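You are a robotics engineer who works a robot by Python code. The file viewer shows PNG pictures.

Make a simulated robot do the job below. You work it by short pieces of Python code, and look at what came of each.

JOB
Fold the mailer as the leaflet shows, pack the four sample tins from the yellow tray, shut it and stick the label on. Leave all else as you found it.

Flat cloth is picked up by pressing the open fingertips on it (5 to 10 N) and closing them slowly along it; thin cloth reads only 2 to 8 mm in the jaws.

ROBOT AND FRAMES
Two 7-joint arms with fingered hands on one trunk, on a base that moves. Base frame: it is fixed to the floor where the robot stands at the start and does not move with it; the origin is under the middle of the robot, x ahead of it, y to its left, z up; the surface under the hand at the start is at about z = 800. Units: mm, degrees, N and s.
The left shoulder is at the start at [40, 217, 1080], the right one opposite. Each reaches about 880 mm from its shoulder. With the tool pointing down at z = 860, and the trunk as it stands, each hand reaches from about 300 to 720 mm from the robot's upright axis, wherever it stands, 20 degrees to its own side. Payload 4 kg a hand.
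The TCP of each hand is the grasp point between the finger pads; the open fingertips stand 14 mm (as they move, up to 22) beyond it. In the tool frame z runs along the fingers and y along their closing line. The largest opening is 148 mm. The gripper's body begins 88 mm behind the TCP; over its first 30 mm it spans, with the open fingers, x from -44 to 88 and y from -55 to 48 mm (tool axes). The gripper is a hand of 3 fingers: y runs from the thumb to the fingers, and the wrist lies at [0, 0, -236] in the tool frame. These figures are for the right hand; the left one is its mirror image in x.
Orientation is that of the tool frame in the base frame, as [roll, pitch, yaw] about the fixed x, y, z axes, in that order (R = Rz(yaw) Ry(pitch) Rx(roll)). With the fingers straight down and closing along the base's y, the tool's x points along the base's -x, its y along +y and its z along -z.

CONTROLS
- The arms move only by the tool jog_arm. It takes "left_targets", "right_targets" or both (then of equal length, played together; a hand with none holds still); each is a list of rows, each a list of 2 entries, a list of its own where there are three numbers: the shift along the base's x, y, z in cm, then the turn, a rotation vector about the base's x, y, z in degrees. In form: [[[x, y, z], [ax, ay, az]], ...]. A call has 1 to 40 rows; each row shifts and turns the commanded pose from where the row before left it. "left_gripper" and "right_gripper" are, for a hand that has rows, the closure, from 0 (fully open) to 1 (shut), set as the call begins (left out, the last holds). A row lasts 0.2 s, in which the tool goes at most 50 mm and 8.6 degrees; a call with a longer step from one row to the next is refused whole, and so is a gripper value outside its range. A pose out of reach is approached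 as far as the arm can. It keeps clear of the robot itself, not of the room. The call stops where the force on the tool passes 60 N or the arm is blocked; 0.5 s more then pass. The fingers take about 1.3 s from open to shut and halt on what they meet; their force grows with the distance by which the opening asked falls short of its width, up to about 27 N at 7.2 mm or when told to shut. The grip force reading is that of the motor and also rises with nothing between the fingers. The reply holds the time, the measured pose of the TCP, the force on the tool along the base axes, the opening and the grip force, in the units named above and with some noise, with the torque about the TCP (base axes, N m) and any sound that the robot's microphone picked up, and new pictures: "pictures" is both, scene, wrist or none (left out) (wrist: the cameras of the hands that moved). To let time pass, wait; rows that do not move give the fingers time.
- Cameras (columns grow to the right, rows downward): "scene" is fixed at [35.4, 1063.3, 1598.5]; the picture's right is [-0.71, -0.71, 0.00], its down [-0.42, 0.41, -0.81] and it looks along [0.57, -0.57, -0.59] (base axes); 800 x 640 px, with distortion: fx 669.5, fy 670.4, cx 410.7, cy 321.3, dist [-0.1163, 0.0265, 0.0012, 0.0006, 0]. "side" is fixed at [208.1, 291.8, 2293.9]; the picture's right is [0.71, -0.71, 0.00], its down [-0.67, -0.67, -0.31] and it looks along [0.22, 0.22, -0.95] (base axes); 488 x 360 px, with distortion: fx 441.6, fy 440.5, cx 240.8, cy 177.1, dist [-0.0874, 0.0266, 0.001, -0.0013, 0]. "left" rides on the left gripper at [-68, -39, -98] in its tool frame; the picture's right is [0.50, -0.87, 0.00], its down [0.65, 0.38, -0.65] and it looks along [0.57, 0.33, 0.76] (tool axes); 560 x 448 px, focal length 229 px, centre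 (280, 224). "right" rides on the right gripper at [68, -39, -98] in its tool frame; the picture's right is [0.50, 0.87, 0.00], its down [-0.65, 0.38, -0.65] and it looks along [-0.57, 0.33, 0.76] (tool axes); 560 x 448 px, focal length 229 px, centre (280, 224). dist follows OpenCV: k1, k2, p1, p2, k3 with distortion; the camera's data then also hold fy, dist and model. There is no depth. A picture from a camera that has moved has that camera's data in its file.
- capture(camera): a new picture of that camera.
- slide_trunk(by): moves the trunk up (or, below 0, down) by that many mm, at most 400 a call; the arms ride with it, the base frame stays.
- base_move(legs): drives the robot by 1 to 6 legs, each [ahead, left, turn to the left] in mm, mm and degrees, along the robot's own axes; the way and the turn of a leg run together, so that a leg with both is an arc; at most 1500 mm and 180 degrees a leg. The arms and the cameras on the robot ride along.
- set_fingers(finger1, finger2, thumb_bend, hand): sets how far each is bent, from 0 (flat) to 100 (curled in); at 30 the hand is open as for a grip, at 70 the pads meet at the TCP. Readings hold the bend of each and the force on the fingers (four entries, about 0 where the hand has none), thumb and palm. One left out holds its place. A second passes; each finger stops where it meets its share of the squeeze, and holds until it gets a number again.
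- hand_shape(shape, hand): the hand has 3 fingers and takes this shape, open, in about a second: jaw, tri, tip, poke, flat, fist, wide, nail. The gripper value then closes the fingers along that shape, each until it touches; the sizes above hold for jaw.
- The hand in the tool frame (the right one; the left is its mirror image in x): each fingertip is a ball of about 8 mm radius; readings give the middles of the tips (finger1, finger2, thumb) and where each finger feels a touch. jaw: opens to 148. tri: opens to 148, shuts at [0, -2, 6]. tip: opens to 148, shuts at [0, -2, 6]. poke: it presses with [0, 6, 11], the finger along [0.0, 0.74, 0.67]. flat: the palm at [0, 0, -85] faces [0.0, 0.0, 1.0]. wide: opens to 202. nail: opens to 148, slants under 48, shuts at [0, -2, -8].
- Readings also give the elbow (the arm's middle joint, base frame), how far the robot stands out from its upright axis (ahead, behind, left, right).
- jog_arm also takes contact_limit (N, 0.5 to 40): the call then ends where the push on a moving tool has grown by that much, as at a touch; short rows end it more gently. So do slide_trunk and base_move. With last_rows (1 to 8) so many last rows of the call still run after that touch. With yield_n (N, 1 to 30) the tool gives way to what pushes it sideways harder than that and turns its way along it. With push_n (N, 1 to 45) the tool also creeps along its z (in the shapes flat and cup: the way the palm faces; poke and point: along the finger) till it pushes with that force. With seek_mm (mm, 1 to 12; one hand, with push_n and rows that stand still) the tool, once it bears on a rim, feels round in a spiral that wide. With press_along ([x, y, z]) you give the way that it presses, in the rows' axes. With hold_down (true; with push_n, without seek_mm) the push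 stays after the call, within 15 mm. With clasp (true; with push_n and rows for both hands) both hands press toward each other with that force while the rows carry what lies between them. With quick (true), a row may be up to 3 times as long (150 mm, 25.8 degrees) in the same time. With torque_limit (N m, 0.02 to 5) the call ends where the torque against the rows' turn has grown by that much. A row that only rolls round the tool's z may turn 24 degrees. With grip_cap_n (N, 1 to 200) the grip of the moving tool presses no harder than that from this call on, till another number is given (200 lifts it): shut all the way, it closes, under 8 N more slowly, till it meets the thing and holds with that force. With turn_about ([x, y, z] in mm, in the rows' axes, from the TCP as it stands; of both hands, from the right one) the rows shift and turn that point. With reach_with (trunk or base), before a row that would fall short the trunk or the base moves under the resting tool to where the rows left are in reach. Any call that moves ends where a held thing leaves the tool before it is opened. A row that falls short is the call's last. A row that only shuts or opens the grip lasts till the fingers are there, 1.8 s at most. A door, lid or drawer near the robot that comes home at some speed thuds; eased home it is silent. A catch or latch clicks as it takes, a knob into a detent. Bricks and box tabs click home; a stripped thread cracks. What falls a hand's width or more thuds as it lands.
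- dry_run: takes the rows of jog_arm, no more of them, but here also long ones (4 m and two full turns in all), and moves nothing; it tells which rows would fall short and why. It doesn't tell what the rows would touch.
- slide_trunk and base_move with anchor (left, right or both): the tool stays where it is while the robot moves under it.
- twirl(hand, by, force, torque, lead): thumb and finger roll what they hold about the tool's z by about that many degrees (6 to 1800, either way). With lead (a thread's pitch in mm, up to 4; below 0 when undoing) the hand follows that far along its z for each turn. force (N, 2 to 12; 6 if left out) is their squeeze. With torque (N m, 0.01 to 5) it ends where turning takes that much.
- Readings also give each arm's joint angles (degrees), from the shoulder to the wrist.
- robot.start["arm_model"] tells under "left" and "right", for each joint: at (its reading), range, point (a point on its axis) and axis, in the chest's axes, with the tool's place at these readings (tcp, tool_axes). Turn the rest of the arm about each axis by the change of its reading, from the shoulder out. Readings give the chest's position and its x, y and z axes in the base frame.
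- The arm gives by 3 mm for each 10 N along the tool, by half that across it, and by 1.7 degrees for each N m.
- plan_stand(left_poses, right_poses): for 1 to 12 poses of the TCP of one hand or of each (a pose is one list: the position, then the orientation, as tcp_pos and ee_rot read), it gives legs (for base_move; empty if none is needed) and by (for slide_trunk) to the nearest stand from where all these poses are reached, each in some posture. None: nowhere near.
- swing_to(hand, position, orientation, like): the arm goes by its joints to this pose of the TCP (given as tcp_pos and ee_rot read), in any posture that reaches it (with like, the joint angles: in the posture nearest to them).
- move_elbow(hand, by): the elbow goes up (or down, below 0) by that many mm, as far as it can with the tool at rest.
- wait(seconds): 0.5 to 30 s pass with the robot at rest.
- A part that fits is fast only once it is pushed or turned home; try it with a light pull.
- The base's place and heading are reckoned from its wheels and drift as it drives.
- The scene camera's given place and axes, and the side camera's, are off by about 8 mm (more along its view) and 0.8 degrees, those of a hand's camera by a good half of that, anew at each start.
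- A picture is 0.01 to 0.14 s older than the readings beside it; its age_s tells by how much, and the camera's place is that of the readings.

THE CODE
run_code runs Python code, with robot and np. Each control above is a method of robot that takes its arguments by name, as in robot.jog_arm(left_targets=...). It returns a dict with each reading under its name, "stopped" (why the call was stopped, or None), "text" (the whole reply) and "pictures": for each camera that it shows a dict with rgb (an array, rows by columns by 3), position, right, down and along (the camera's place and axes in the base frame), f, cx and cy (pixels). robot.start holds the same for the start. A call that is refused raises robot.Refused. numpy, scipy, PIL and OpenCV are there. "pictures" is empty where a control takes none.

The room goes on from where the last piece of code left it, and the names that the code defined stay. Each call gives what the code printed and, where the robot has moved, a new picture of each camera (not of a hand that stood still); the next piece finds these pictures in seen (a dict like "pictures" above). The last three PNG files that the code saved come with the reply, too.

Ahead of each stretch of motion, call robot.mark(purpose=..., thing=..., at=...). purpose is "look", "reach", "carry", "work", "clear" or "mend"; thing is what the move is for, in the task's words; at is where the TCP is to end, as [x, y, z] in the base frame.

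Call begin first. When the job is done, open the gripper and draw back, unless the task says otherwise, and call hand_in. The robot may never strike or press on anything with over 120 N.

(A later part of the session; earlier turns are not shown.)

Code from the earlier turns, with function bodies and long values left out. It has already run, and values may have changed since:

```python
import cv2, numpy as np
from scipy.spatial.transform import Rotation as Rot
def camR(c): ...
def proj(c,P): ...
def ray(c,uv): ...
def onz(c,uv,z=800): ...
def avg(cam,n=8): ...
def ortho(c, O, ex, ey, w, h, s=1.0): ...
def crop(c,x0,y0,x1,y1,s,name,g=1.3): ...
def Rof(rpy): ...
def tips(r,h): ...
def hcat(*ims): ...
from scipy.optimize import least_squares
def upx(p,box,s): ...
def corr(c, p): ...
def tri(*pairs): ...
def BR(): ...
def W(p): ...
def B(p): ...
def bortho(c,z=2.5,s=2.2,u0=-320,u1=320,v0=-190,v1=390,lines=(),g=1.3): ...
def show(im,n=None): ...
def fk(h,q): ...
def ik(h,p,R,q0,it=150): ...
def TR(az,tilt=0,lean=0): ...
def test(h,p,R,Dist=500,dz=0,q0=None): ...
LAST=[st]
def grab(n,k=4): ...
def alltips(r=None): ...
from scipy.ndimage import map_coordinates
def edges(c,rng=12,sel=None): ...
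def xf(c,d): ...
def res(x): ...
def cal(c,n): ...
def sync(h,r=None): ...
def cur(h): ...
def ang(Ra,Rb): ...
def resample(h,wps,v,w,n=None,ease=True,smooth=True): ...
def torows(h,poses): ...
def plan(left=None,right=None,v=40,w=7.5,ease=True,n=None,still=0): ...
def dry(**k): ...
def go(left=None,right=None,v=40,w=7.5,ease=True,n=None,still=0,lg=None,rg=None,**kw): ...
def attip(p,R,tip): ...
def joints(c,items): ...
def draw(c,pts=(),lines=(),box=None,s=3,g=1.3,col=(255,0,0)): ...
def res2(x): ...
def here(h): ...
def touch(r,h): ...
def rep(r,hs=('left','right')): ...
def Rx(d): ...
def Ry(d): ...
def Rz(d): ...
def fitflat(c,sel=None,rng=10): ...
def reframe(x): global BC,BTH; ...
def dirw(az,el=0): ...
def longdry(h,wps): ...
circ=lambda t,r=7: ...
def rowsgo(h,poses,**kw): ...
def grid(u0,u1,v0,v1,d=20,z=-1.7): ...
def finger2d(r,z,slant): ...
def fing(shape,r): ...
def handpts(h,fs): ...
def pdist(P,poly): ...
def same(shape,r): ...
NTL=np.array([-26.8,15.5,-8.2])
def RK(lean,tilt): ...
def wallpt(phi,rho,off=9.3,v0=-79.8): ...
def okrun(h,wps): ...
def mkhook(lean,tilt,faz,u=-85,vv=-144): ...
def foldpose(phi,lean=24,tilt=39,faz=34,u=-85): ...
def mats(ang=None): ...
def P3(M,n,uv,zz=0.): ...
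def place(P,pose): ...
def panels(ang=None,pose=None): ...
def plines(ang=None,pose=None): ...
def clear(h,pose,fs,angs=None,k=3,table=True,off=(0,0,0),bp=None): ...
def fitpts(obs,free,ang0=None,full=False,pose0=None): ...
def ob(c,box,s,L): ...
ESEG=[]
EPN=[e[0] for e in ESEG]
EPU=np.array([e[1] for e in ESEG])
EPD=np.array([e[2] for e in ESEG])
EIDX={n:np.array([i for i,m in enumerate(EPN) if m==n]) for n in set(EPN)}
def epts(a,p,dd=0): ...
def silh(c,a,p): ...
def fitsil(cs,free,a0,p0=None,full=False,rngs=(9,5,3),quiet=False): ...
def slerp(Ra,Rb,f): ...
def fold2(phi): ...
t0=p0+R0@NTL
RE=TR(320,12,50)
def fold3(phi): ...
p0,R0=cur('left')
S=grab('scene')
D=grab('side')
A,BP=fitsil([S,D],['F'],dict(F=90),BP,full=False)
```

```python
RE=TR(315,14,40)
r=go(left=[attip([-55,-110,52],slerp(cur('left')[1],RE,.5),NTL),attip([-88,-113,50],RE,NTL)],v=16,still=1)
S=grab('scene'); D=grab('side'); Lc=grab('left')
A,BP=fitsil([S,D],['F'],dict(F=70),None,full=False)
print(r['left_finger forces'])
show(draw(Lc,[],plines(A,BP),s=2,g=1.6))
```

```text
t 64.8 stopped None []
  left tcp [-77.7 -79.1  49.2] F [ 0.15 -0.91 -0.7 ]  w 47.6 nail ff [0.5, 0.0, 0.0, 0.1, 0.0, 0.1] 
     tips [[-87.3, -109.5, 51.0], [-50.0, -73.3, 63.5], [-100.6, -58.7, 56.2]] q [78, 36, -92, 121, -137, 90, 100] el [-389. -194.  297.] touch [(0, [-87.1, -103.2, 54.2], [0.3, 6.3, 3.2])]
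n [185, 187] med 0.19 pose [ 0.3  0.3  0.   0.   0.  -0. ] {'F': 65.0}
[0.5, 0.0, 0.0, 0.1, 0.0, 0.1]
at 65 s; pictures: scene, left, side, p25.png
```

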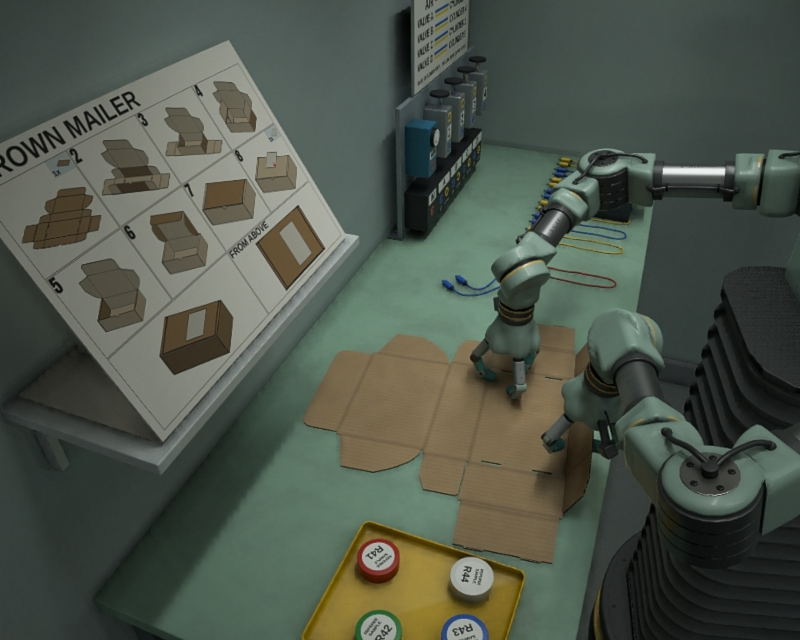

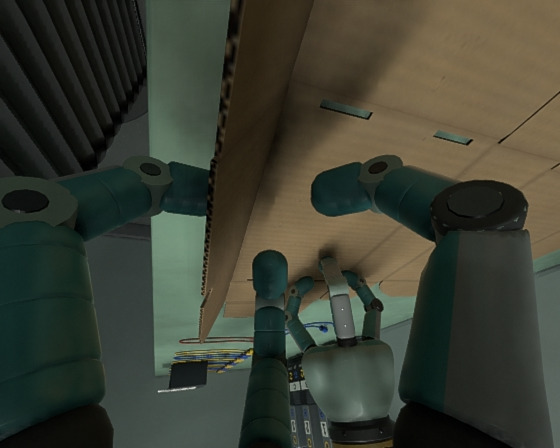

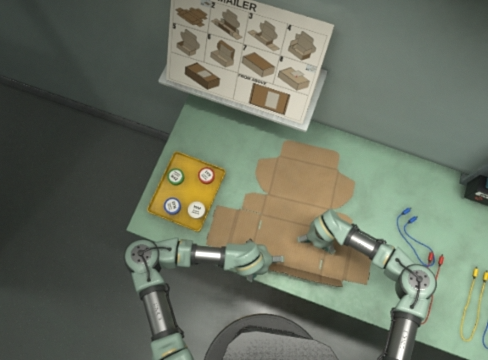

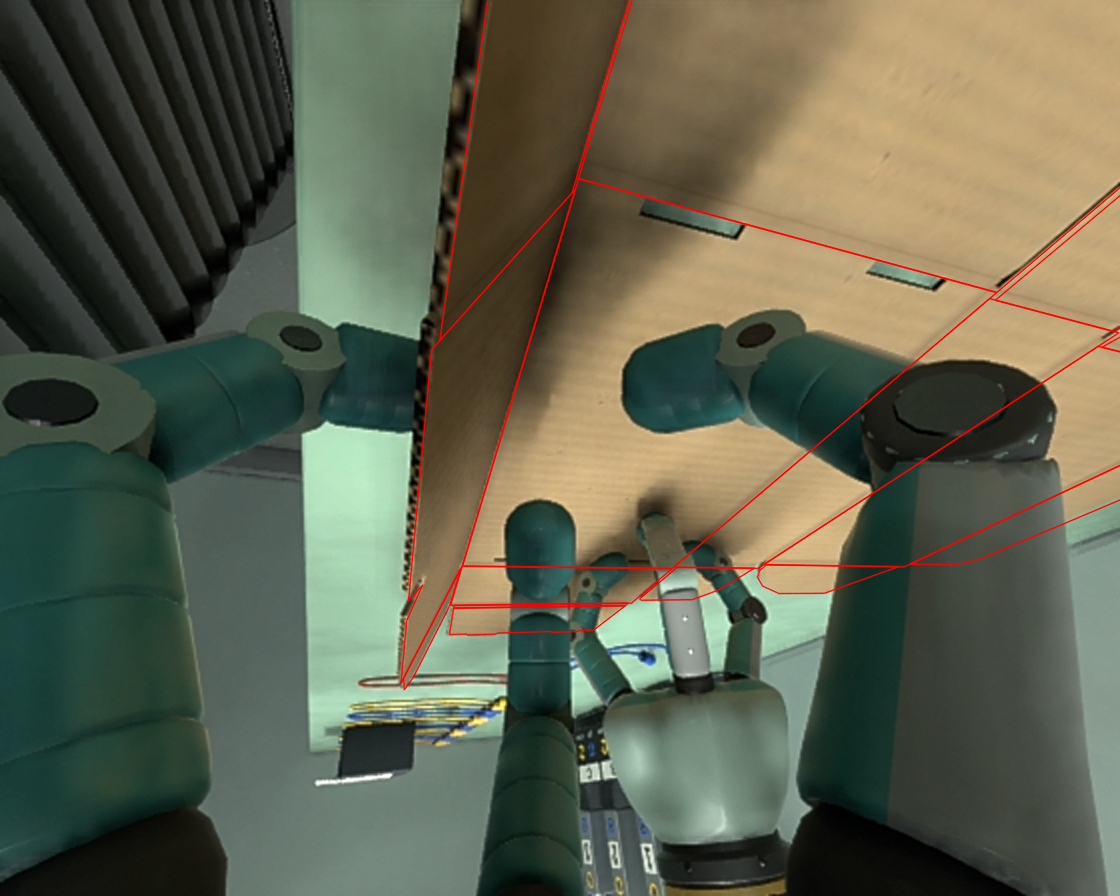

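```python
def unit(v): v=np.array(v,float); return v/np.linalg.norm(v)
def radial(h,k): az=np.radians((30,150,-90)[k]); return np.array([(1 if h=='right' else -1)*np.cos(az),np.sin(az),0])
def AR(h,k,azim,down,roll):
    # tool axis points to azim, 'down' deg below level; finger k sits 'roll' deg from the bottom toward the robot's side
    a=np.radians(azim); d=np.radians(down); z=np.array([np.cos(a)*np.cos(d),np.sin(a)*np.cos(d),-np.sin(d)])
    side=np.array([-np.sin(a),np.cos(a),0])*(1 if h=='right' else -1); bot=np.array([-np.cos(a)*np.sin(d),-np.sin(a)*np.sin(d),-np.cos(d)])
    rd=bot*np.cos(np.radians(roll))+side*np.sin(np.radians(roll)); t=radial(h,k); zt=np.array([0,0,1.])
    return np.c_[rd,np.cross(z,rd),z]@np.c_[t,np.cross(zt,t),zt].T
def tipt(h,k,f): return radial(h,k)*f[3][0]+[0,0,f[3][1]]
def iks(h,poses,q0=None):
    r=LAST[0]; Cx=np.array(r['chest axes']).T; q=np.array(q0 if q0 is not None else r[h+'_joint angles'],float); out=[]
    for p,R in poses:
        q,e=ik(h,Cx.T@(W(p)-r['chest position']),Cx.T@BR()@R,q); out.append((q.round().astype(int).tolist(),round(float(e)),B(Cx@fk(h,q)[2][3]+r['chest position']).round().astype(int).tolist()))
    return out
def lidpt(phi,rho,off=9.8): a=np.radians(phi); return 76.4+rho*np.cos(a)+off*np.sin(a), rho*np.sin(a)-off*np.cos(a)
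JO=fing('jaw',82)
def lidpose(phi,k):
    az=np.interp(phi,[15,45,90,130,175],[135,145,160,163,160]); dn=np.interp(phi,[15,45,90,130,175],[10,5,10,18,28]); ro=np.interp(phi,[15,45,90,130,175],[52,60,65,60,45])
    v,z=lidpt(phi,np.interp(phi,[15,60],[135,140])); return attip([138,v,z],AR('right',k,az,dn,ro),tipt('right',k,JO))
PH=(14,25,40,60,80,100,120,140,160,175)
for k in range(3):
    ps=[lidpose(p,k) for p in PH]; pre=resample('right',[([130,60,120],slerp(cur('right')[1],ps[0][1],.3)),(ps[0][0]+[50,-20,20],ps[0][1]),ps[0]],40,15)
    res_=iks('right',pre+ps)[len(pre):]; print('k',k,'turn',round(ang(cur('right')[1],ps[0][1])))
    for ph,p,q in list(zip(PH,ps,res_))[::1]: print(ph,q,clear('right',p,[JO]*3,dict(Bk=ph,F=55),k=3))
```

```text
k 0 turn 96
14 ([44, 29, -37, 57, -71, 35, 26], 0, [399, -179, 148]) [('f0m/DR', -10.6), ('f0d/DR', -9.6), ('cam/table', -6.1)]
25 ([46, 30, -36, 56, -69, 40, 25], 0, [404, -175, 157]) [('f0m/DR', -10.9), ('f0d/DR', -9.9), ('f0tip/DR', -3.5)]
40 ([47, 31, -36, 57, -67, 47, 24], 0, [412, -172, 165]) [('f0m/DR', -10.7), ('f0d/DR', -9.7), ('f0tip/DR', -3.4)]
60 ([49, 35, -39, 63, -67, 52, 31], 0, [435, -174, 182]) [('f0m/DR', -9.4), ('f0d/DR', -8.4), ('f0tip/DR', -2.9)]
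80 ([50, 40, -42, 71, -68, 56, 36], 0, [459, -183, 194]) [('f0m/DR', -8.4), ('f0d/DR', -5.2), ('f0tip/DR', -1.9)]
100 ([48, 45, -44, 82, -70, 55, 43], 0, [486, -201, 200]) [('f0m/DR', -2.8), ('f0d/DR', -1.6), ('f0tip/DR', -0.6)]
120 ([45, 51, -46, 94, -73, 50, 49], 0, [512, -224, 206]) [('f0tip/DR', -0.2), ('f0m/DR', 1.2), ('f0d/DR', 1.4)]
140 ([42, 55, -49, 103, -79, 45, 54], 0, [531, -244, 210]) [('f0tip/DR', -0.2), ('f0d/DR', 4.1), ('f0m/DR', 5.2)]
160 ([41, 57, -53, 110, -88, 39, 59], 0, [540, -257, 211]) [('f0tip/DR', -0.2), ('f0d/DR', 6.7), ('f0m/DR', 9.1)]
175 ([40, 57, -57, 112, -97, 36, 62], 0, [539, -259, 207]) [('f0tip/DR', -0.2), ('f0d/DR', 8.4), ('f0m/DR', 11.7)]
k 1 turn 96
14 ([64, 37, -90, 57, -146, -26, 47], 0, [433, -145, 232]) [('f1m/DR', -10.6), ('f1d/DR', -9.6), ('f1tip/DR', -3.3)]
25 ([67, 38, -93, 56, -146, -31, 54], 0, [438, -141, 247]) [('f1m/DR', -10.9), ('f1d/DR', -9.9), ('f1tip/DR', -3.5)]
40 ([70, 40, -96, 57, -145, -39, 63], 0, [445, -140, 262]) [('f1m/DR', -10.7), ('f1d/DR', -9.7), ('f1tip/DR', -3.4)]
60 ([76, 43, -102, 63, -147, -42, 72], 0, [464, -143, 292]) [('f1m/DR', -9.4), ('f1d/DR', -8.4), ('f1tip/DR', -2.9)]
80 ([82, 47, -107, 71, -150, -44, 79], 0, [483, -151, 318]) [('f1m/DR', -8.4), ('f1d/DR', -5.2), ('f1tip/DR', -1.9)]
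100 ([86, 51, -111, 82, -154, -40, 79], 0, [505, -167, 338]) [('f1m/DR', -2.8), ('f1d/DR', -1.6), ('f1tip/DR', -0.6)]
120 ([89, 55, -115, 94, -160, -32, 75], 0, [525, -185, 350]) [('f1tip/DR', -0.2), ('f1m/DR', 1.2), ('f1d/DR', 1.4)]
140 ([92, 57, -120, 103, -161, -23, 65], 0, [535, -195, 357]) [('f1tip/DR', -0.2), ('f1d/DR', 4.1), ('f1m/DR', 5.2)]
160 ([90, 58, -123, 110, -161, -12, 51], 0, [538, -198, 351]) [('f1tip/DR', -0.2), ('f1d/DR', 6.7), ('f1m/DR', 9.1)]
175 ([86, 57, -122, 112, -161, -6, 40], 0, [534, -195, 337]) [('f1tip/DR', -0.2), ('f1d/DR', 8.4), ('f1m/DR', 11.7)]
k 2 turn 180
14 ([45, 36, -49, 71, -96, 18, -169], 39, [435, -189, 162]) [('f2m/DR', -10.6), ('f2d/DR', -9.6), ('f2tip/DR', -3.3)]
25 ([45, 37, -47, 74, -94, 21, -169], 45, [442, -190, 167]) [('f2m/DR', -10.9), ('f2d/DR', -9.9), ('f2tip/DR', -3.5)]
40 ([44, 38, -41, 77, -94, 28, -169], 53, [448, -196, 165]) [('f2m/DR', -10.7), ('f2d/DR', -9.7), ('f2tip/DR', -3.4)]
60 ([44, 39, -37, 82, -94, 38, -169], 55, [459, -200, 170]) [('f2m/DR', -9.4), ('f2d/DR', -8.4), ('f2tip/DR', -2.9)]
80 ([43, 42, -34, 87, -94, 47, -169], 52, [472, -208, 175]) [('f2m/DR', -8.4), ('f2d/DR', -5.2), ('f2tip/DR', -1.9)]
100 ([40, 44, -33, 95, -95, 52, -169], 46, [487, -222, 175]) [('f2m/DR', -2.8), ('f2d/DR', -1.6), ('f2tip/DR', -0.6)]
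120 ([40, 49, -37, 102, -94, 50, -169], 33, [510, -236, 187]) [('f2tip/DR', -0.2), ('f2m/DR', 1.2), ('f2d/DR', 1.4)]
140 ([44, 56, -52, 109, -90, 39, -169], 23, [537, -244, 220]) [('f2tip/DR', -0.2), ('f2d/DR', 4.1), ('f2m/DR', 5.2)]
160 ([53, 61, -71, 113, -90, 27, -169], 13, [550, -243, 251]) [('f2tip/DR', -0.2), ('f2d/DR', 6.7), ('f2m/DR', 9.1)]
175 ([62, 60, -89, 113, -90, 18, -169], 6, [547, -229, 271]) [('f2tip/DR', -0.2), ('f2d/DR', 8.4), ('f2m/DR', 11.7)]
at 65 s; pictures: none, as the robot has not moved
```

```python
JO=fing('jaw',62)
def lidpose(phi,k=1):
    az=np.interp(phi,[15,45,90,130,175],[137,147,165,165,160]); dn=np.interp(phi,[15,45,90,130,175],[12,8,10,18,26]); ro=np.interp(phi,[15,45,90,130,175],[50,55,60,50,40])
    v,z=lidpt(phi,np.interp(phi,[15,60],[135,142])); return attip([np.interp(phi,[90,150],[138,128]),v,z],AR('right',k,az,dn,ro),tipt('right',k,JO))
PH=(14,25,40,60,80,100,120,140,160,172)
ps=[lidpose(p) for p in PH]
for ph,p in zip(PH,ps): print(ph,clear('right',p,[JO]*3,dict(Bk=ph,F=55),k=5))
Rc0=cur('right')[1]
pre=[([95,50,45],Rc0),([170,110,95],slerp(Rc0,ps[0][1],.45)),(ps[0][0]+[65,-30,5],ps[0][1])]
print(okrun('right',pre+ps))
for q in iks('right',resample('right',pre,40,15)+ps)[-10:]: print(q)
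# left hold, leaning out to the left
JC=fing('jaw',16)
for k in range(3):
    Rh_=AR('left',k,5,30,0); Rh_=AR('left',k,5,30,60); ph=attip([-92,-22,9.5],Rh_,tipt('left',k,JC))
    print(k,[ (a,clear('left',ph,[JC]*3,dict(Bk=a,F=55),k=4)[1:]) for a in(120,135,145)],ang(cur('left')[1],Rh_))
    print(iks('left',resample('left',[([-60,-40,90],slerp(cur('left')[1],Rh_,.5)),ph],40,15))[-1],okrun('left',[([-60,-40,90],slerp(cur('left')[1],Rh_,.5)),ph]))
RF=TR(330,14,90); print(okrun('left',[([-60,-92,42],RF),([60,-92,42],RF),([60,-92,115],Ry(-8)@RF)]))
```

```text
14 [('f1m/DR', -9.8), ('f1d/DR', -7.1), ('f1tip/DR', -2.5), ('f1p/DR', 10.4), ('f1tip/table', 16.4)]
25 [('f1m/DR', -10.1), ('f1d/DR', -9.1), ('f1tip/DR', -3.2), ('f1p/DR', 11.3), ('f1tip/Lid', 19.1)]
40 [('f1m/DR', -10.3), ('f1d/DR', -9.3), ('f1tip/DR', -3.7), ('f1p/DR', 12.2), ('f1tip/Lid', 19.2)]
60 [('f1m/DR', -9.8), ('f1d/DR', -8.8), ('f1tip/DR', -3.9), ('f1p/DR', 11.0), ('f1tip/Lid', 19.2)]
80 [('f1m/DR', -10.4), ('f1d/DR', -9.4), ('f1tip/DR', -3.2), ('f1p/DR', 8.0), ('f1tip/Lid', 19.2)]
100 [('f1m/DR', -10.0), ('f1d/DR', -6.9), ('f1tip/DR', -2.4), ('f1p/DR', 3.9), ('f1tip/Lid', 17.6)]
120 [('f1m/DR', -10.6), ('f1d/DR', -4.1), ('f1p/DR', -2.4), ('f1tip/DR', -1.5), ('f1tip/Lid', 14.5)]
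140 [('f1p/DR', -3.4), ('f1m/DR', -3.1), ('f1d/DR', -0.4), ('f1tip/DR', -0.3), ('f1tip/Lid', 11.5)]
160 [('f1tip/DR', -0.2), ('f1d/DR', 2.5), ('f1m/DR', 2.8), ('f1p/DR', 5.9), ('f1tip/Lid', 10.0)]
172 [('f1tip/DR', -0.2), ('f1d/DR', 4.2), ('f1m/DR', 5.5), ('f1p/FR', 8.0), ('f1m/FR', 9.0)]
OK
([67, 37, -96, 59, -141, -26, 42], 0, [432, -141, 241])
([70, 38, -100, 59, -141, -30, 48], 0, [438, -137, 258])
([74, 40, -103, 61, -141, -37, 56], 0, [448, -137, 277])
([80, 43, -109, 66, -144, -43, 66], 0, [463, -139, 308])
([85, 46, -113, 71, -146, -48, 73], 0, [478, -146, 330])
([89, 50, -116, 83, -150, -44, 71], 0, [501, -162, 348])
([91, 55, -118, 97, -156, -32, 62], 0, [524, -183, 358])
([90, 58, -119, 108, -161, -20, 53], 0, [537, -198, 352])
([84, 59, -117, 114, -161, -9, 39], 0, [542, -206, 332])
([79, 59, -114, 115, -161, -3, 31], 0, [542, -208, 313])
0 [(120, [('cam/table', -16.0), ('f0tip/floor', -0.5), ('f2tip/floor', -0.5)]), (135, [('cam/table', -16.0), ('f1p/DL', -11.4), ('palm/DL', -10.8)]), (145, [('palm/DL', -16.1), ('cam/table', -16.0), ('f2p/BL', -10.8)])] 49.24564207300193
([51, 42, -67, 82, -76, 64, 24], 0, [-414, -274, 192]) OK
1 [(120, [('f0tip/floor', -0.5), ('palm/DL', 0.7), ('f1m/floor', 0.8)]), (135, [('palm/DL', -10.8), ('f2p/Lid', -7.6), ('f2m/Lid', -6.6)]), (145, [('f0p/BL', -10.8), ('f2m/Lid', -10.1), ('f2d/Lid', -3.4)])] 130.8302155896857
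([60, 44, -83, 82, -60, 56, -101], 0, [-423, -259, 227]) OK
2 [(120, [('f1tip/floor', -0.5), ('palm/DL', 0.7), ('f2m/floor', 0.8)]), (135, [('palm/DL', -10.8), ('f0p/Lid', -7.6), ('f0m/Lid', -6.6)]), (145, [('cam/DL', -14.2), ('f1p/BL', -10.8), ('f0m/Lid', -10.1)])] 120.9202451584853
([43, 39, -53, 82, -88, 73, 145], 0, [-399, -285, 162]) OK
OK
at 65 s; pictures: scene, side
```

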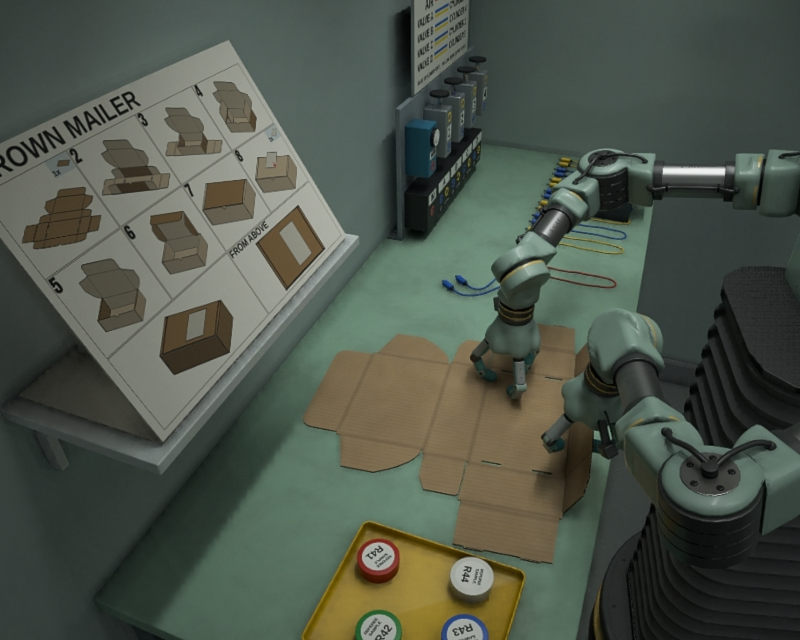

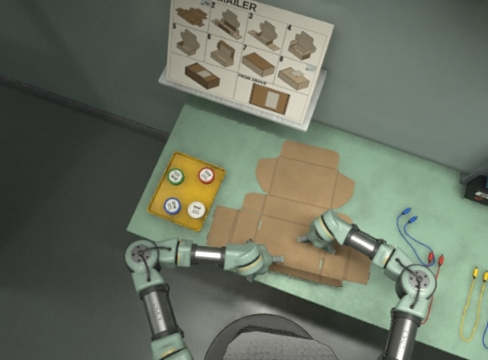

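```python
JC=fing('jaw',20); best=[]
for k in(1,2):
  for az in(0,8,16,24):
    for dn in(28,32,36):
      for vv in(-30,-40,-50):
        Rh_=AR('left',k,az,dn,60); ph=attip([-100,vv-17,10.5],Rh_,tipt('left',k,JC))
        c=[x for x in clear('left',ph,[JC]*3,dict(Bk=128,F=55),k=12) if not x[0].split('/')[1] in('floor','table','OL','RL','IL')]
        best.append((c[0][1],k,az,dn,vv,c[:3],[x for x in clear('left',ph,[JC]*3,{},k=12) if 'tip' not in x[0]][:1]))
for b in sorted(best,key=lambda x:-x[0])[:5]: print(b)
RF=TR(330,14,90)
Lw=[attip([-70,-121,41],slerp(cur('left')[1],RF,.5),NTL),attip([60,-121,41],RF,NTL)]
Rw=[([88,45,40],Rc0),([175,95,100],slerp(Rc0,ps[0][1],.45))]
print(Lw[-1][0],clear('left',Lw[-1],same('nail',31),dict(F=55)))
```

```text
(-0.9, 1, 8, 32, -30, [('f1p/FL', -0.9), ('palm/DL', -0.1), ('f1m/FL', 0.1)], [('f1d/floor', 2.7)])
(-0.9, 2, 8, 32, -30, [('f2p/FL', -0.9), ('palm/DL', -0.1), ('f2m/FL', 0.1)], [('f2d/floor', 2.7)])
(-2.9, 1, 8, 28, -30, [('f1p/FL', -2.9), ('f1m/FL', -1.9)], [('f1m/floor', 1.5)])
(-2.9, 2, 8, 28, -30, [('f2p/FL', -2.9), ('f2m/FL', -1.9)], [('f2m/floor', 1.5)])
(-3.5, 1, 16, 36, -30, [('f1p/FL', -3.5), ('f1m/FL', -2.5), ('palm/DL', 3.6)], [('f1d/floor', 3.5)])
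[ 59.98 -88.98  40.53] [('f0tip/F', 3.1), ('f0d/F', 13.7), ('f0m/F', 18.0)]
at 65 s; pictures: none, as the robot has not moved
```

```python
robot.mark(purpose='reach',thing='mailer front wall',at=W(Lw[-1][0]).tolist())
r=go(left=Lw,v=35)
r=go(left=here('left'),n=1,lg=1.0,grip_cap_n=18)
robot.mark(purpose='reach',thing='underside of the mailer lid',at=W(ps[0][0]+[62,-25,3]).tolist())
sync('right'); Rc0=cur('right')[1]; Rw=[([85,42,40],Rc0),([185,95,105],slerp(Rc0,ps[0][1],.45))]
r=go(right=Rw,v=40)
robot.hand_shape(shape='jaw',hand='right')
r=go(right=[(ps[0][0]+[62,-25,3],ps[0][1])],rg=0.27)
print(r['right_fingertips'])
S=grab('scene'); D=grab('side')
A,BP=fitsil([S,D],['F'],dict(F=75),None,full=False)
```

```text
t 67.2 stopped None []
  left tcp [ 61.7 -86.7  41.7] F [-0.05  0.5   0.3 ]  w 47.7 nail ff [0.0, 0.0, 0.0, 0.0, 0.1, 0.0] 
     tips [[60.9, -118.6, 42.3], [88.6, -74.0, 52.9], [35.4, -73.6, 53.0]] q [81, 6, -98, 112, -149, 107, 128] el [-216. -123.  302.] touch None
t 70.8 stopped None []
  left tcp [ 61.6 -86.1  41.8] F [ 0.44  0.06 -0.32] mean w 3.0 nail ff [9.8, 0.1, 0.0, 0.0, 0.0, 0.0] 
     tips [[61.4, -105.4, 48.0], [65.9, -88.6, 50.2], [56.0, -86.0, 51.3]] q [81, 6, -98, 112, -150, 107, 128] el [-216. -123.  302.] touch [(0, [62.4, -100.6, 50.5], [1.0, 4.9, 2.5])]
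t 73.9 stopped None []
  right tcp [188.2  91.6  84.8] F [0.43 0.32 0.6 ]  w 38.9 nail ff [0.0, 0.1, 0.0, 0.0, 0.1, 0.0] 
     tips [[215.6, 84.8, 81.5], [171.5, 68.1, 85.1], [185.0, 109.6, 107.3]] q [83, 50, -96, 113, -146, 65, 45] el [ 497. -161.  325.] touch None
t 78.0 stopped None []
  right tcp [230.9 223.4  66.7] F [-0.12  0.19 -0.3 ]  w 106.6 jaw ff [0.1, 0.1, 0.1, 0.0, 0.1, 0.0] 
     tips [[269.1, 266.1, 44.8], [200.3, 187.4, 26.9], [210.3, 228.1, 124.9]] q [69, 47, -101, 67, -134, -29, 38] el [ 483. -165.  261.] touch None
[[52.6, 30.9, 5.7], [-53.4, 30.5, 6.0], [0.2, -61.7, 5.8]]
n [218, 174] med 0.21 pose [ 0.3 -0.2  0.   0.   0.  -0.1] {'F': 69.0}
at 78 s; pictures: scene, right, left, side
```

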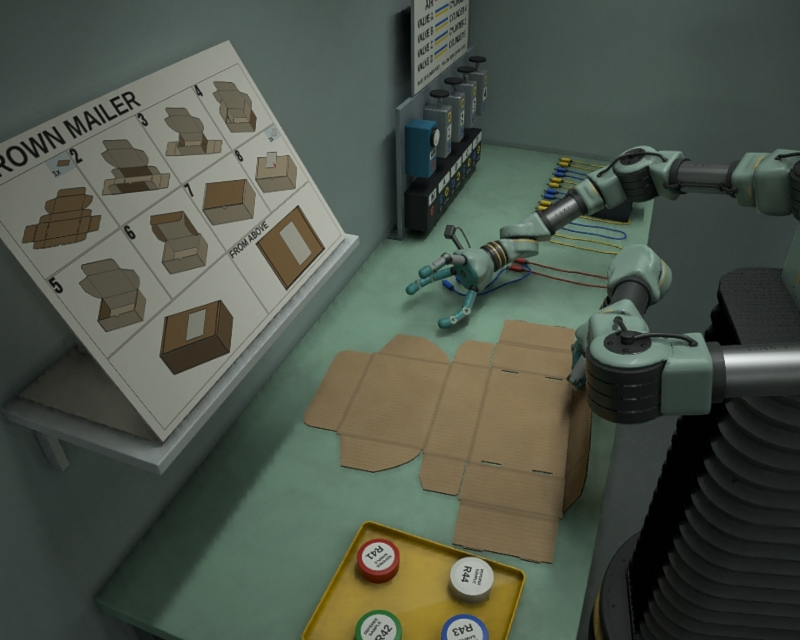

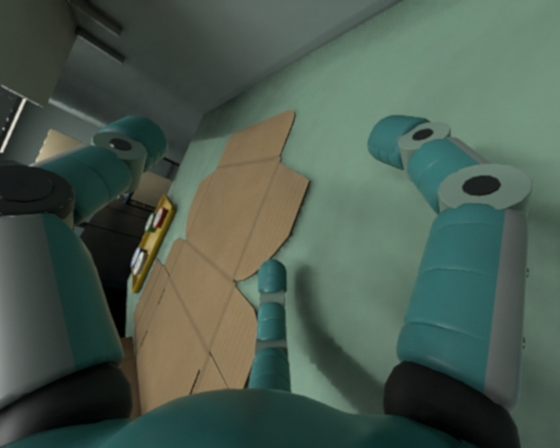

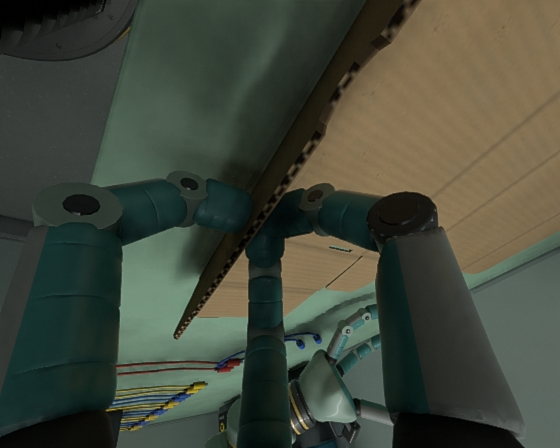

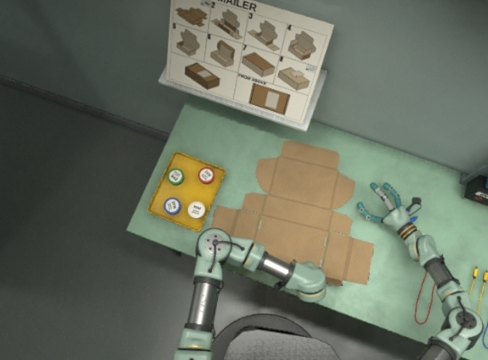

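```python
print(r['left_finger forces'],r['left_finger_force'],r.get('left_touch'))
def about(pose,pt,axis,deg):
    R=Rot.from_rotvec(unit(axis)*deg,degrees=True).as_matrix(); return np.array(pt,float)+R@(pose[0]-np.array(pt,float)),R@pose[1]
PIN=cur('left'); ax=[178,296,0]
up=[about(PIN,[-273,69,0],ax,-d) for d in(5.5,11)]; print(up[-1][0])
robot.mark(purpose='work',thing='tip the mailer blank up',at=W(up[-1][0]).tolist())
r=go(left=up,v=18,still=1)
S=grab('scene'); D=grab('side')
Rg=Rot.from_rotvec(unit(ax)*-11,degrees=True); g=np.r_[np.array([-273,69,0])-Rg.apply([-273,69,0]),Rg.as_rotvec(degrees=True)]
A,BP=fitsil([S,D],['F','Bk','OL'],dict(F=70),g,full=True,rngs=(14,9,5,3))
print(place(P3(mats(A),'DR',[(138,209),(165,200),(173,215)]),BP))
show(draw(S,alltips(),plines(A,BP),box=(290,240,680,570),s=3.2))
```

```text
[11.0, 0.0, 0.0, 0.1, 0.0, 0.1] 18.5 [[-9.7, 6.1, -11.3], None, None]
[ 47.57 -81.52 109.77]
t 80.4 stopped None []
  left tcp [ 48.  -79.1 109.8] F [ 0.09  0.53 -0.6 ]  w 0.9 nail ff [9.9, 0.0, 0.0, 0.0, 0.0, 0.0] 
     tips [[47.2, -97.1, 118.4], [51.4, -79.6, 118.4], [42.4, -77.7, 117.7]] q [83, 15, -85, 115, -137, 105, 122] el [-270. -129.  321.] touch [(0, [50.0, -91.0, 115.9], [2.9, 6.1, -2.5])]
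n [202, 211] med 0.16 pose [-5.8 -5.2 45.5 -9.8 -5.8 -1.5] {'F': 73.5, 'Bk': 5.1, 'OL': 1.0}
[[138.13 200.89  36.34]
 [164.88 191.41  39.87]
 [173.26 206.29  39.49]]
at 80 s; pictures: scene, left, side, p26.png
```

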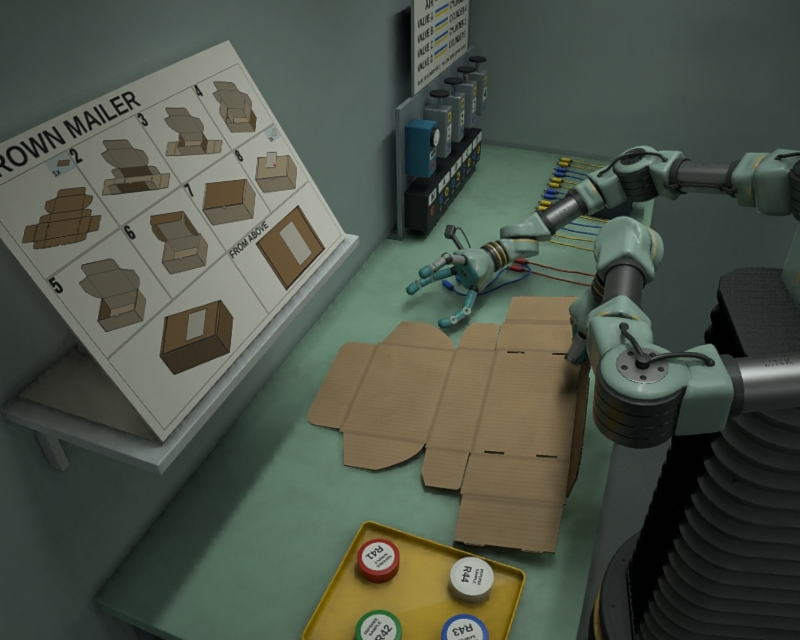

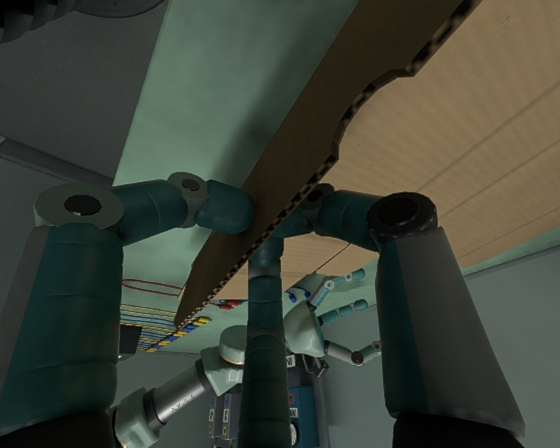

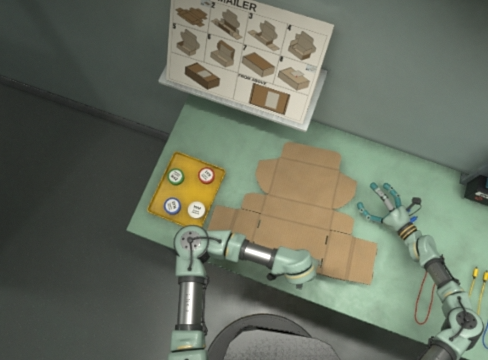

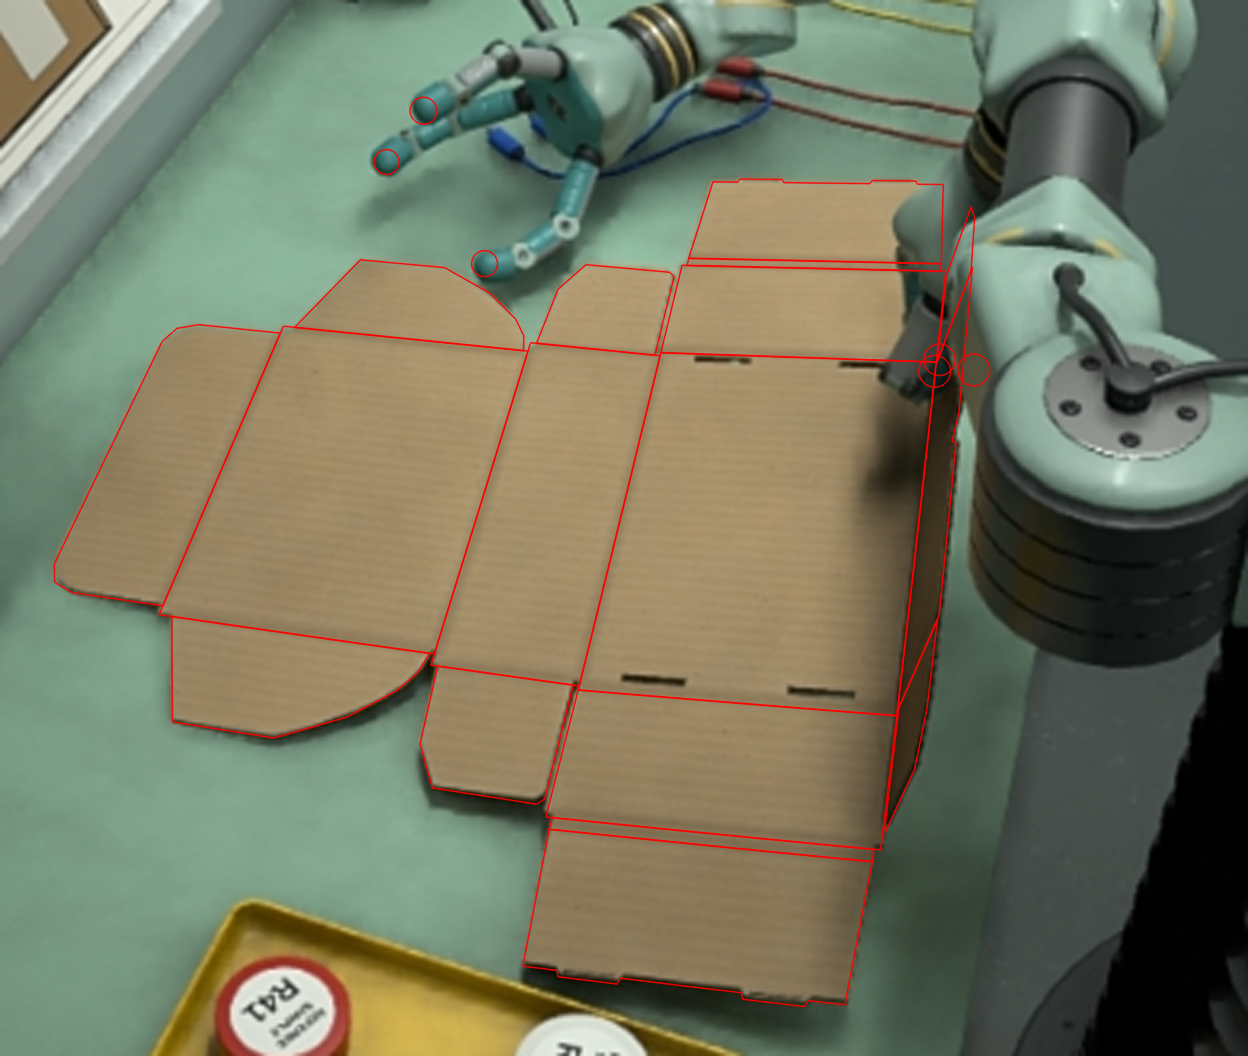

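```python
R14=ps[0][1]; TT=tipt('right',1,JO)
pa=attip([190,190,13],R14,TT); pb=attip([136,206,12.5],R14,TT)
print(clear('right',pa,[JO]*3,A,bp=BP,k=4),clear('right',pb,[JO]*3,A,bp=BP,k=5))
robot.mark(purpose='reach',thing='underside of the mailer lid',at=W(pb[0]).tolist())
r=go(right=[pa,pb],v=18,contact_limit=4) if False else go(right=[pa,pb],v=18)
robot.mark(purpose='carry',thing='mailer blank back onto the table',at=W(PIN[0]).tolist())
dn=[up[0],(PIN[0]+[0,0,1],PIN[1])]
r=go(left=dn,v=18,still=1); print(touch(r,'right'),r['right_finger forces'])
S=grab('scene'); D=grab('side')
A,BP=fitsil([S,D],['F','Bk','OL','DR','Lid'],dict(F=70,Bk=8),None,full=True,rngs=(14,9,5,3))
```

```text
[('f1tip/table', 6.2), ('f1d/table', 8.3), ('f1m/table', 8.3), ('f1tip/DR', 24.8)] [('f1tip/table', 5.7), ('f1d/table', 7.8), ('f1m/table', 7.8), ('f1m/DR', 11.7), ('f1d/DR', 12.7)]
t 82.2 stopped None []
  right tcp [166.5 244.3  53.7] F [0.33 0.15 0.  ]  w 106.6 jaw ff [0.0, 0.0, 0.0, 0.0, 0.0, 0.0] 
     tips [[204.8, 286.8, 31.7], [136.0, 208.1, 14.0], [145.9, 249.2, 111.9]] q [67, 38, -99, 62, -133, -25, 34] el [ 437. -142.  240.] touch None
t 83.8 stopped None []
  left tcp [ 60.6 -85.6  44. ] F [-0.76 -0.47  3.6 ]  w 1.0 nail ff [10.5, 0.0, 0.1, 0.1, 0.0, 0.0] 
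     tips [[60.8, -104.4, 50.9], [65.3, -87.0, 51.9], [56.3, -85.0, 52.8]] q [81, 7, -97, 113, -150, 107, 128] el [-220. -123.  303.] touch [(0, [61.7, -97.8, 49.8], [0.9, 6.6, -1.0])]
[(1, [155.5, 180.5, 23.7], [19.5, -27.1, 10.1])] [0.0, 0.8, 0.0, 0.0, 0.0, 0.0]
n [218, 168] med 0.17 pose [-1.  -5.2  4.2  3.3 -0.4 -0.5] {'F': 77.7, 'Bk': 4.0, 'OL': 1.9, 'DR': 4.0, 'Lid': -0.2}
at 84 s; pictures: scene, right, left, side
```

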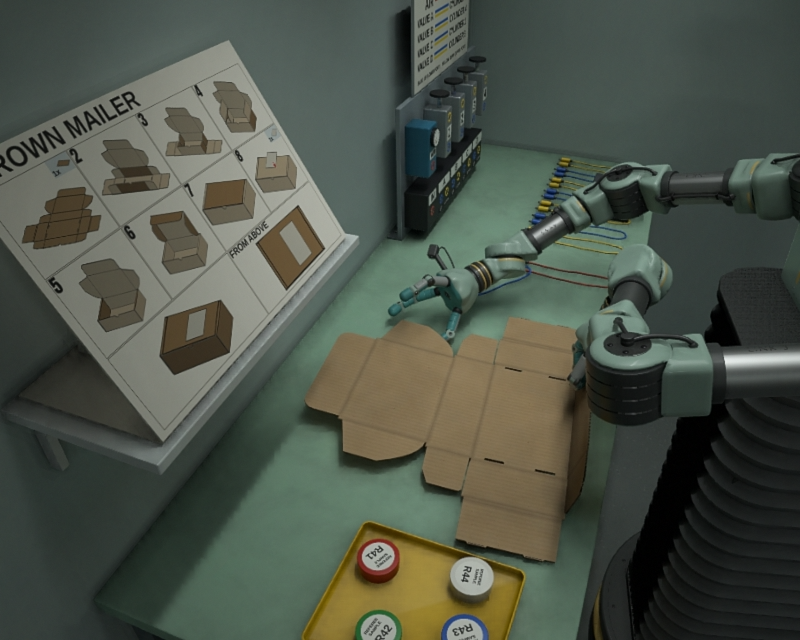

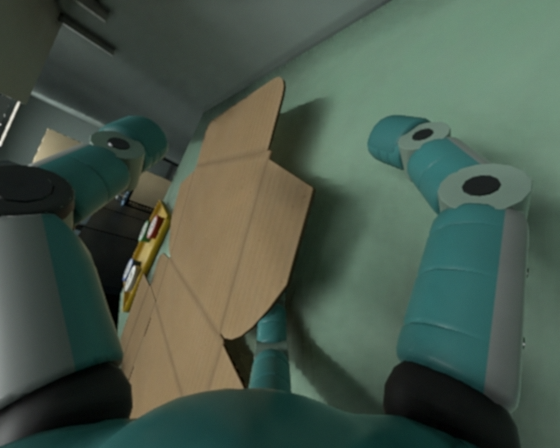

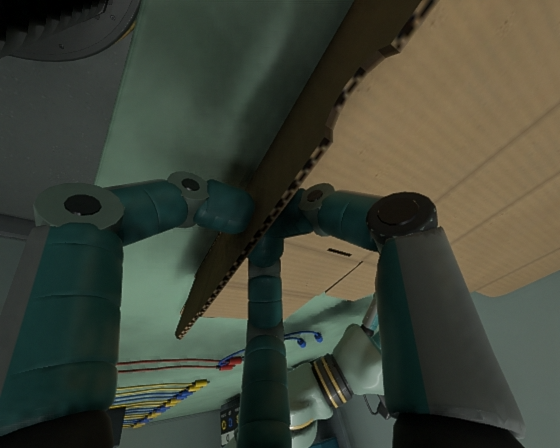

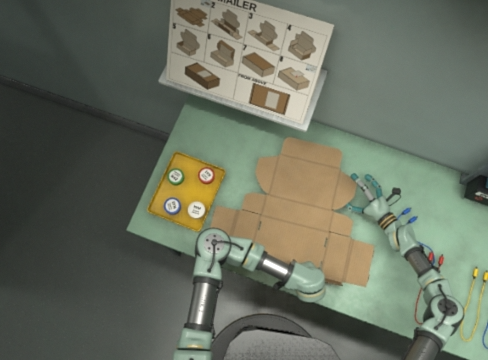

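```python
RH1=AR('left',2,10,31,60); TL=tipt('left',2,JC)
ph=attip([-100,-52,17],RH1,TL)
p0,R0=cur('left')
Lw=[(p0+[-5,5,60],slerp(R0,RH1,.1)),([-50,-35,90],slerp(R0,RH1,.6)),(ph[0]+[0,0,30],RH1),ph]
print(okrun('left',Lw))
pth=resample('left',Lw,40,7.5); n=len(pth); print(n)
for i,p in enumerate(pth): 
    rr=max(20,82-74*(i+1)*0.2/1.3)
    if i%2==0: print(i,round(rr),clear('left',p,same('jaw',rr),dict(F=55,Bk=4),k=2))
```

```text
OK
21
0 71 [('f0tip/table', 18.9), ('f0m/F', 32.3)]
2 48 [('f0tip/F', 7.3), ('f0d/F', 21.7)]
4 25 [('f0tip/F', 27.9), ('f0d/F', 34.5)]
6 20 [('f0tip/F', 40.2), ('f0d/F', 43.7)]
8 20 [('f0tip/F', 52.0), ('f2tip/F', 53.7)]
10 20 [('f2m/F', 57.5), ('f2tip/F', 57.7)]
12 20 [('f2m/F', 50.4), ('f2p/F', 51.1)]
14 20 [('f2p/FL', 35.6), ('f2m/FL', 36.6)]
16 20 [('f2p/FL', 21.9), ('f2m/FL', 22.9)]
18 20 [('f2p/FL', 9.4), ('f2m/FL', 10.4)]
20 20 [('f2p/FL', -3.0), ('f2m/FL', -2.0)]
at 84 s; pictures: scene, side
```

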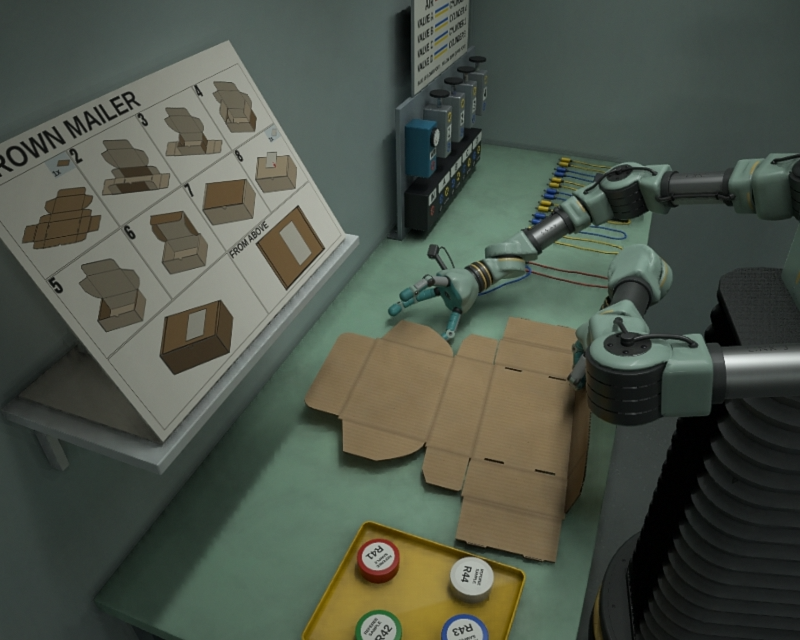

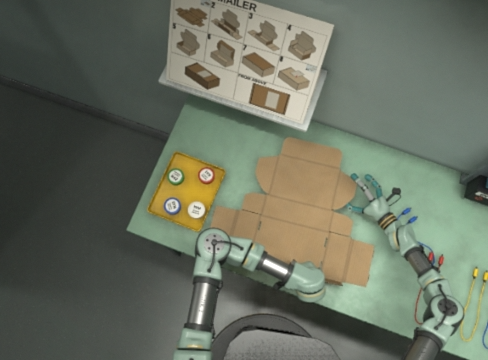

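```python
ph=attip([-98,-50,18],RH1,TL); Lw[-2:]=[(ph[0]+[0,0,30],RH1),ph]
robot.mark(purpose='reach',thing='mailer floor, to hold it down',at=W(ph[0]).tolist())
robot.hand_shape(shape='jaw',hand='left')
r=go(left=Lw,lg=0.84)
robot.mark(purpose='work',thing='hold the mailer floor down',at=W(ph[0]-[0,0,9]).tolist())
r=go(left=here('left'),n=7,push_n=24,press_along=[0,0,-1],hold_down=True); print(touch(r,'right'),r['right_finger forces'])
S=grab('scene'); D=grab('side')
A,BP=fitsil([S,D],['F','Bk','DR','Lid'],dict(F=55,Bk=10),[0,-5,0,0,0,0],full=True,rngs=(14,9,5,3))
```

```text
t 90.5 stopped None []
  left tcp [-100.   -29.8   31.7] F [-0.53  0.09 -0.2 ]  w 23.1 jaw ff [0.1, 0.1, 0.1, 0.0, 0.1, 0.0] 
     tips [[-85.4, -26.8, 45.4], [-103.1, -12.8, 20.1], [-97.1, -46.9, 19.6]] q [31, 38, -34, 96, -105, 79, 158] el [-398. -329.  119.] touch None
t 92.6 stopped None []
  left tcp [-100.1  -31.1   18.9] F [-0.04 -2.82 13.89] mean w 22.8 jaw ff [0.0, 5.9, 0.0, 0.0, 19.1, 0.0] 
     tips [[-85.7, -28.2, 32.8], [-101.9, -14.4, 10.0], [-97.7, -45.6, 8.4]] q [30, 38, -34, 94, -104, 79, 154] el [-396. -330.  117.] touch [(1, [-120.6, -2.6, 0.4], [-18.7, 11.8, -9.6]), (2, [-93.0, -43.3, 0.3], [4.7, 2.3, -8.1])]
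[(1, [150.5, 181.3, 21.2], [14.8, -24.4, 8.7])] [0.1, 1.9, 0.0, 0.0, 0.0, 0.1]
n [219, 215] med 0.16 pose [-2.5 -2.5  0.7  0.6 -0.2  0.4] {'F': 53.2, 'Bk': 6.3, 'DR': 11.8, 'Lid': 1.6}
at 93 s; pictures: scene, left, side
```

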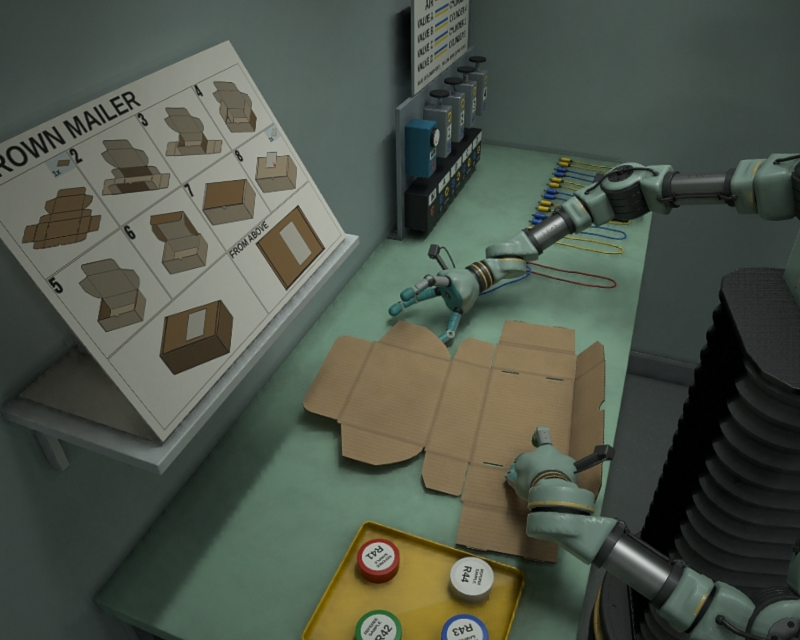

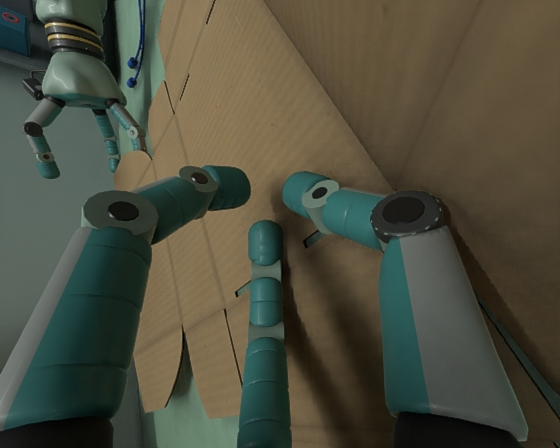

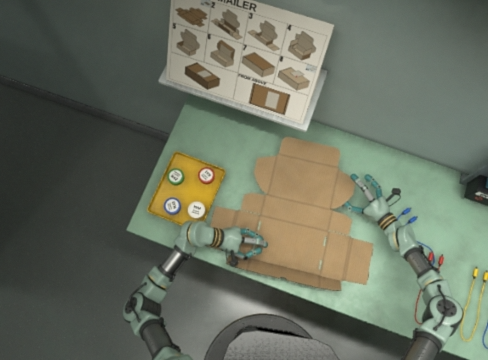

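```python
reframe([BP[0],BP[1],BP[5]]); sync('right'); print(B(tips(LAST[0],'right'))[1])
def lidpose(phi):
    az=np.interp(phi,[7,20,40,60,85,130,175],[137,141,151,162,170,168,162]); dn=np.interp(phi,[7,25,45,90,130,175],[12,5,2,6,16,26]); ro=np.interp(phi,[7,45,90,130,175],[50,58,60,50,40])
    v,z=lidpt(phi,np.interp(phi,[7,60,120],[131,138,142])); return attip([np.interp(phi,[7,40,90,130],[137,130,130,120]),v,z],AR('right',1,az,dn,ro),TT)
PH=(15,25,35,45,55,65,75,85,95,105,115,125,140,155,172)
for ph_ in PH: 
    p=lidpose(ph_); dr=next((d for d in range(0,40,2) if min(x[1] for x in clear('right',p,[JO]*3,dict(Bk=ph_,F=53,DR=d),k=9) if x[0].endswith('DR'))>-1),99)
    print(ph_,'flap',dr,[x for x in clear('right',p,[JO]*3,dict(Bk=ph_,F=53,DR=dr),k=14) if not x[0].startswith('f1')][:2])
print(okrun('right',[lidpose(p) for p in PH]))
print([ (a,[x for x in clear('left',cur('left'),[JC]*3,dict(Bk=a,F=53),k=20) if x[0].split('/')[1] in('Bk','Lid','DL','BL','T')][:1]) for a in(115,122,128,135)])
```

```text
[139.57 207.32  12.53]
15 flap 12 []
25 flap 14 []
35 flap 16 [('f2tip/Lid', 49.9)]
45 flap 16 [('f2tip/DR', 26.7), ('f2tip/Lid', 37.8)]
55 flap 16 [('f2tip/Lid', 29.3), ('f2tip/T', 29.3)]
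65 flap 16 [('f2tip/T', 28.1), ('f2tip/Lid', 30.1)]
75 flap 16 [('f2tip/T', 37.5), ('f2tip/Lid', 38.6)]
85 flap 14 [('f2tip/Lid', 50.8), ('f2tip/T', 51.3)]
95 flap 14 [('f2tip/Lid', 62.8)]
105 flap 14 []
115 flap 14 []
125 flap 10 []
140 flap 4 []
155 flap 0 []
172 flap 0 []
OK
[(115, []), (122, []), (128, [('palm/DL', 3.7)]), (135, [('palm/DL', -13.0)])]
at 93 s; pictures: scene, side
```

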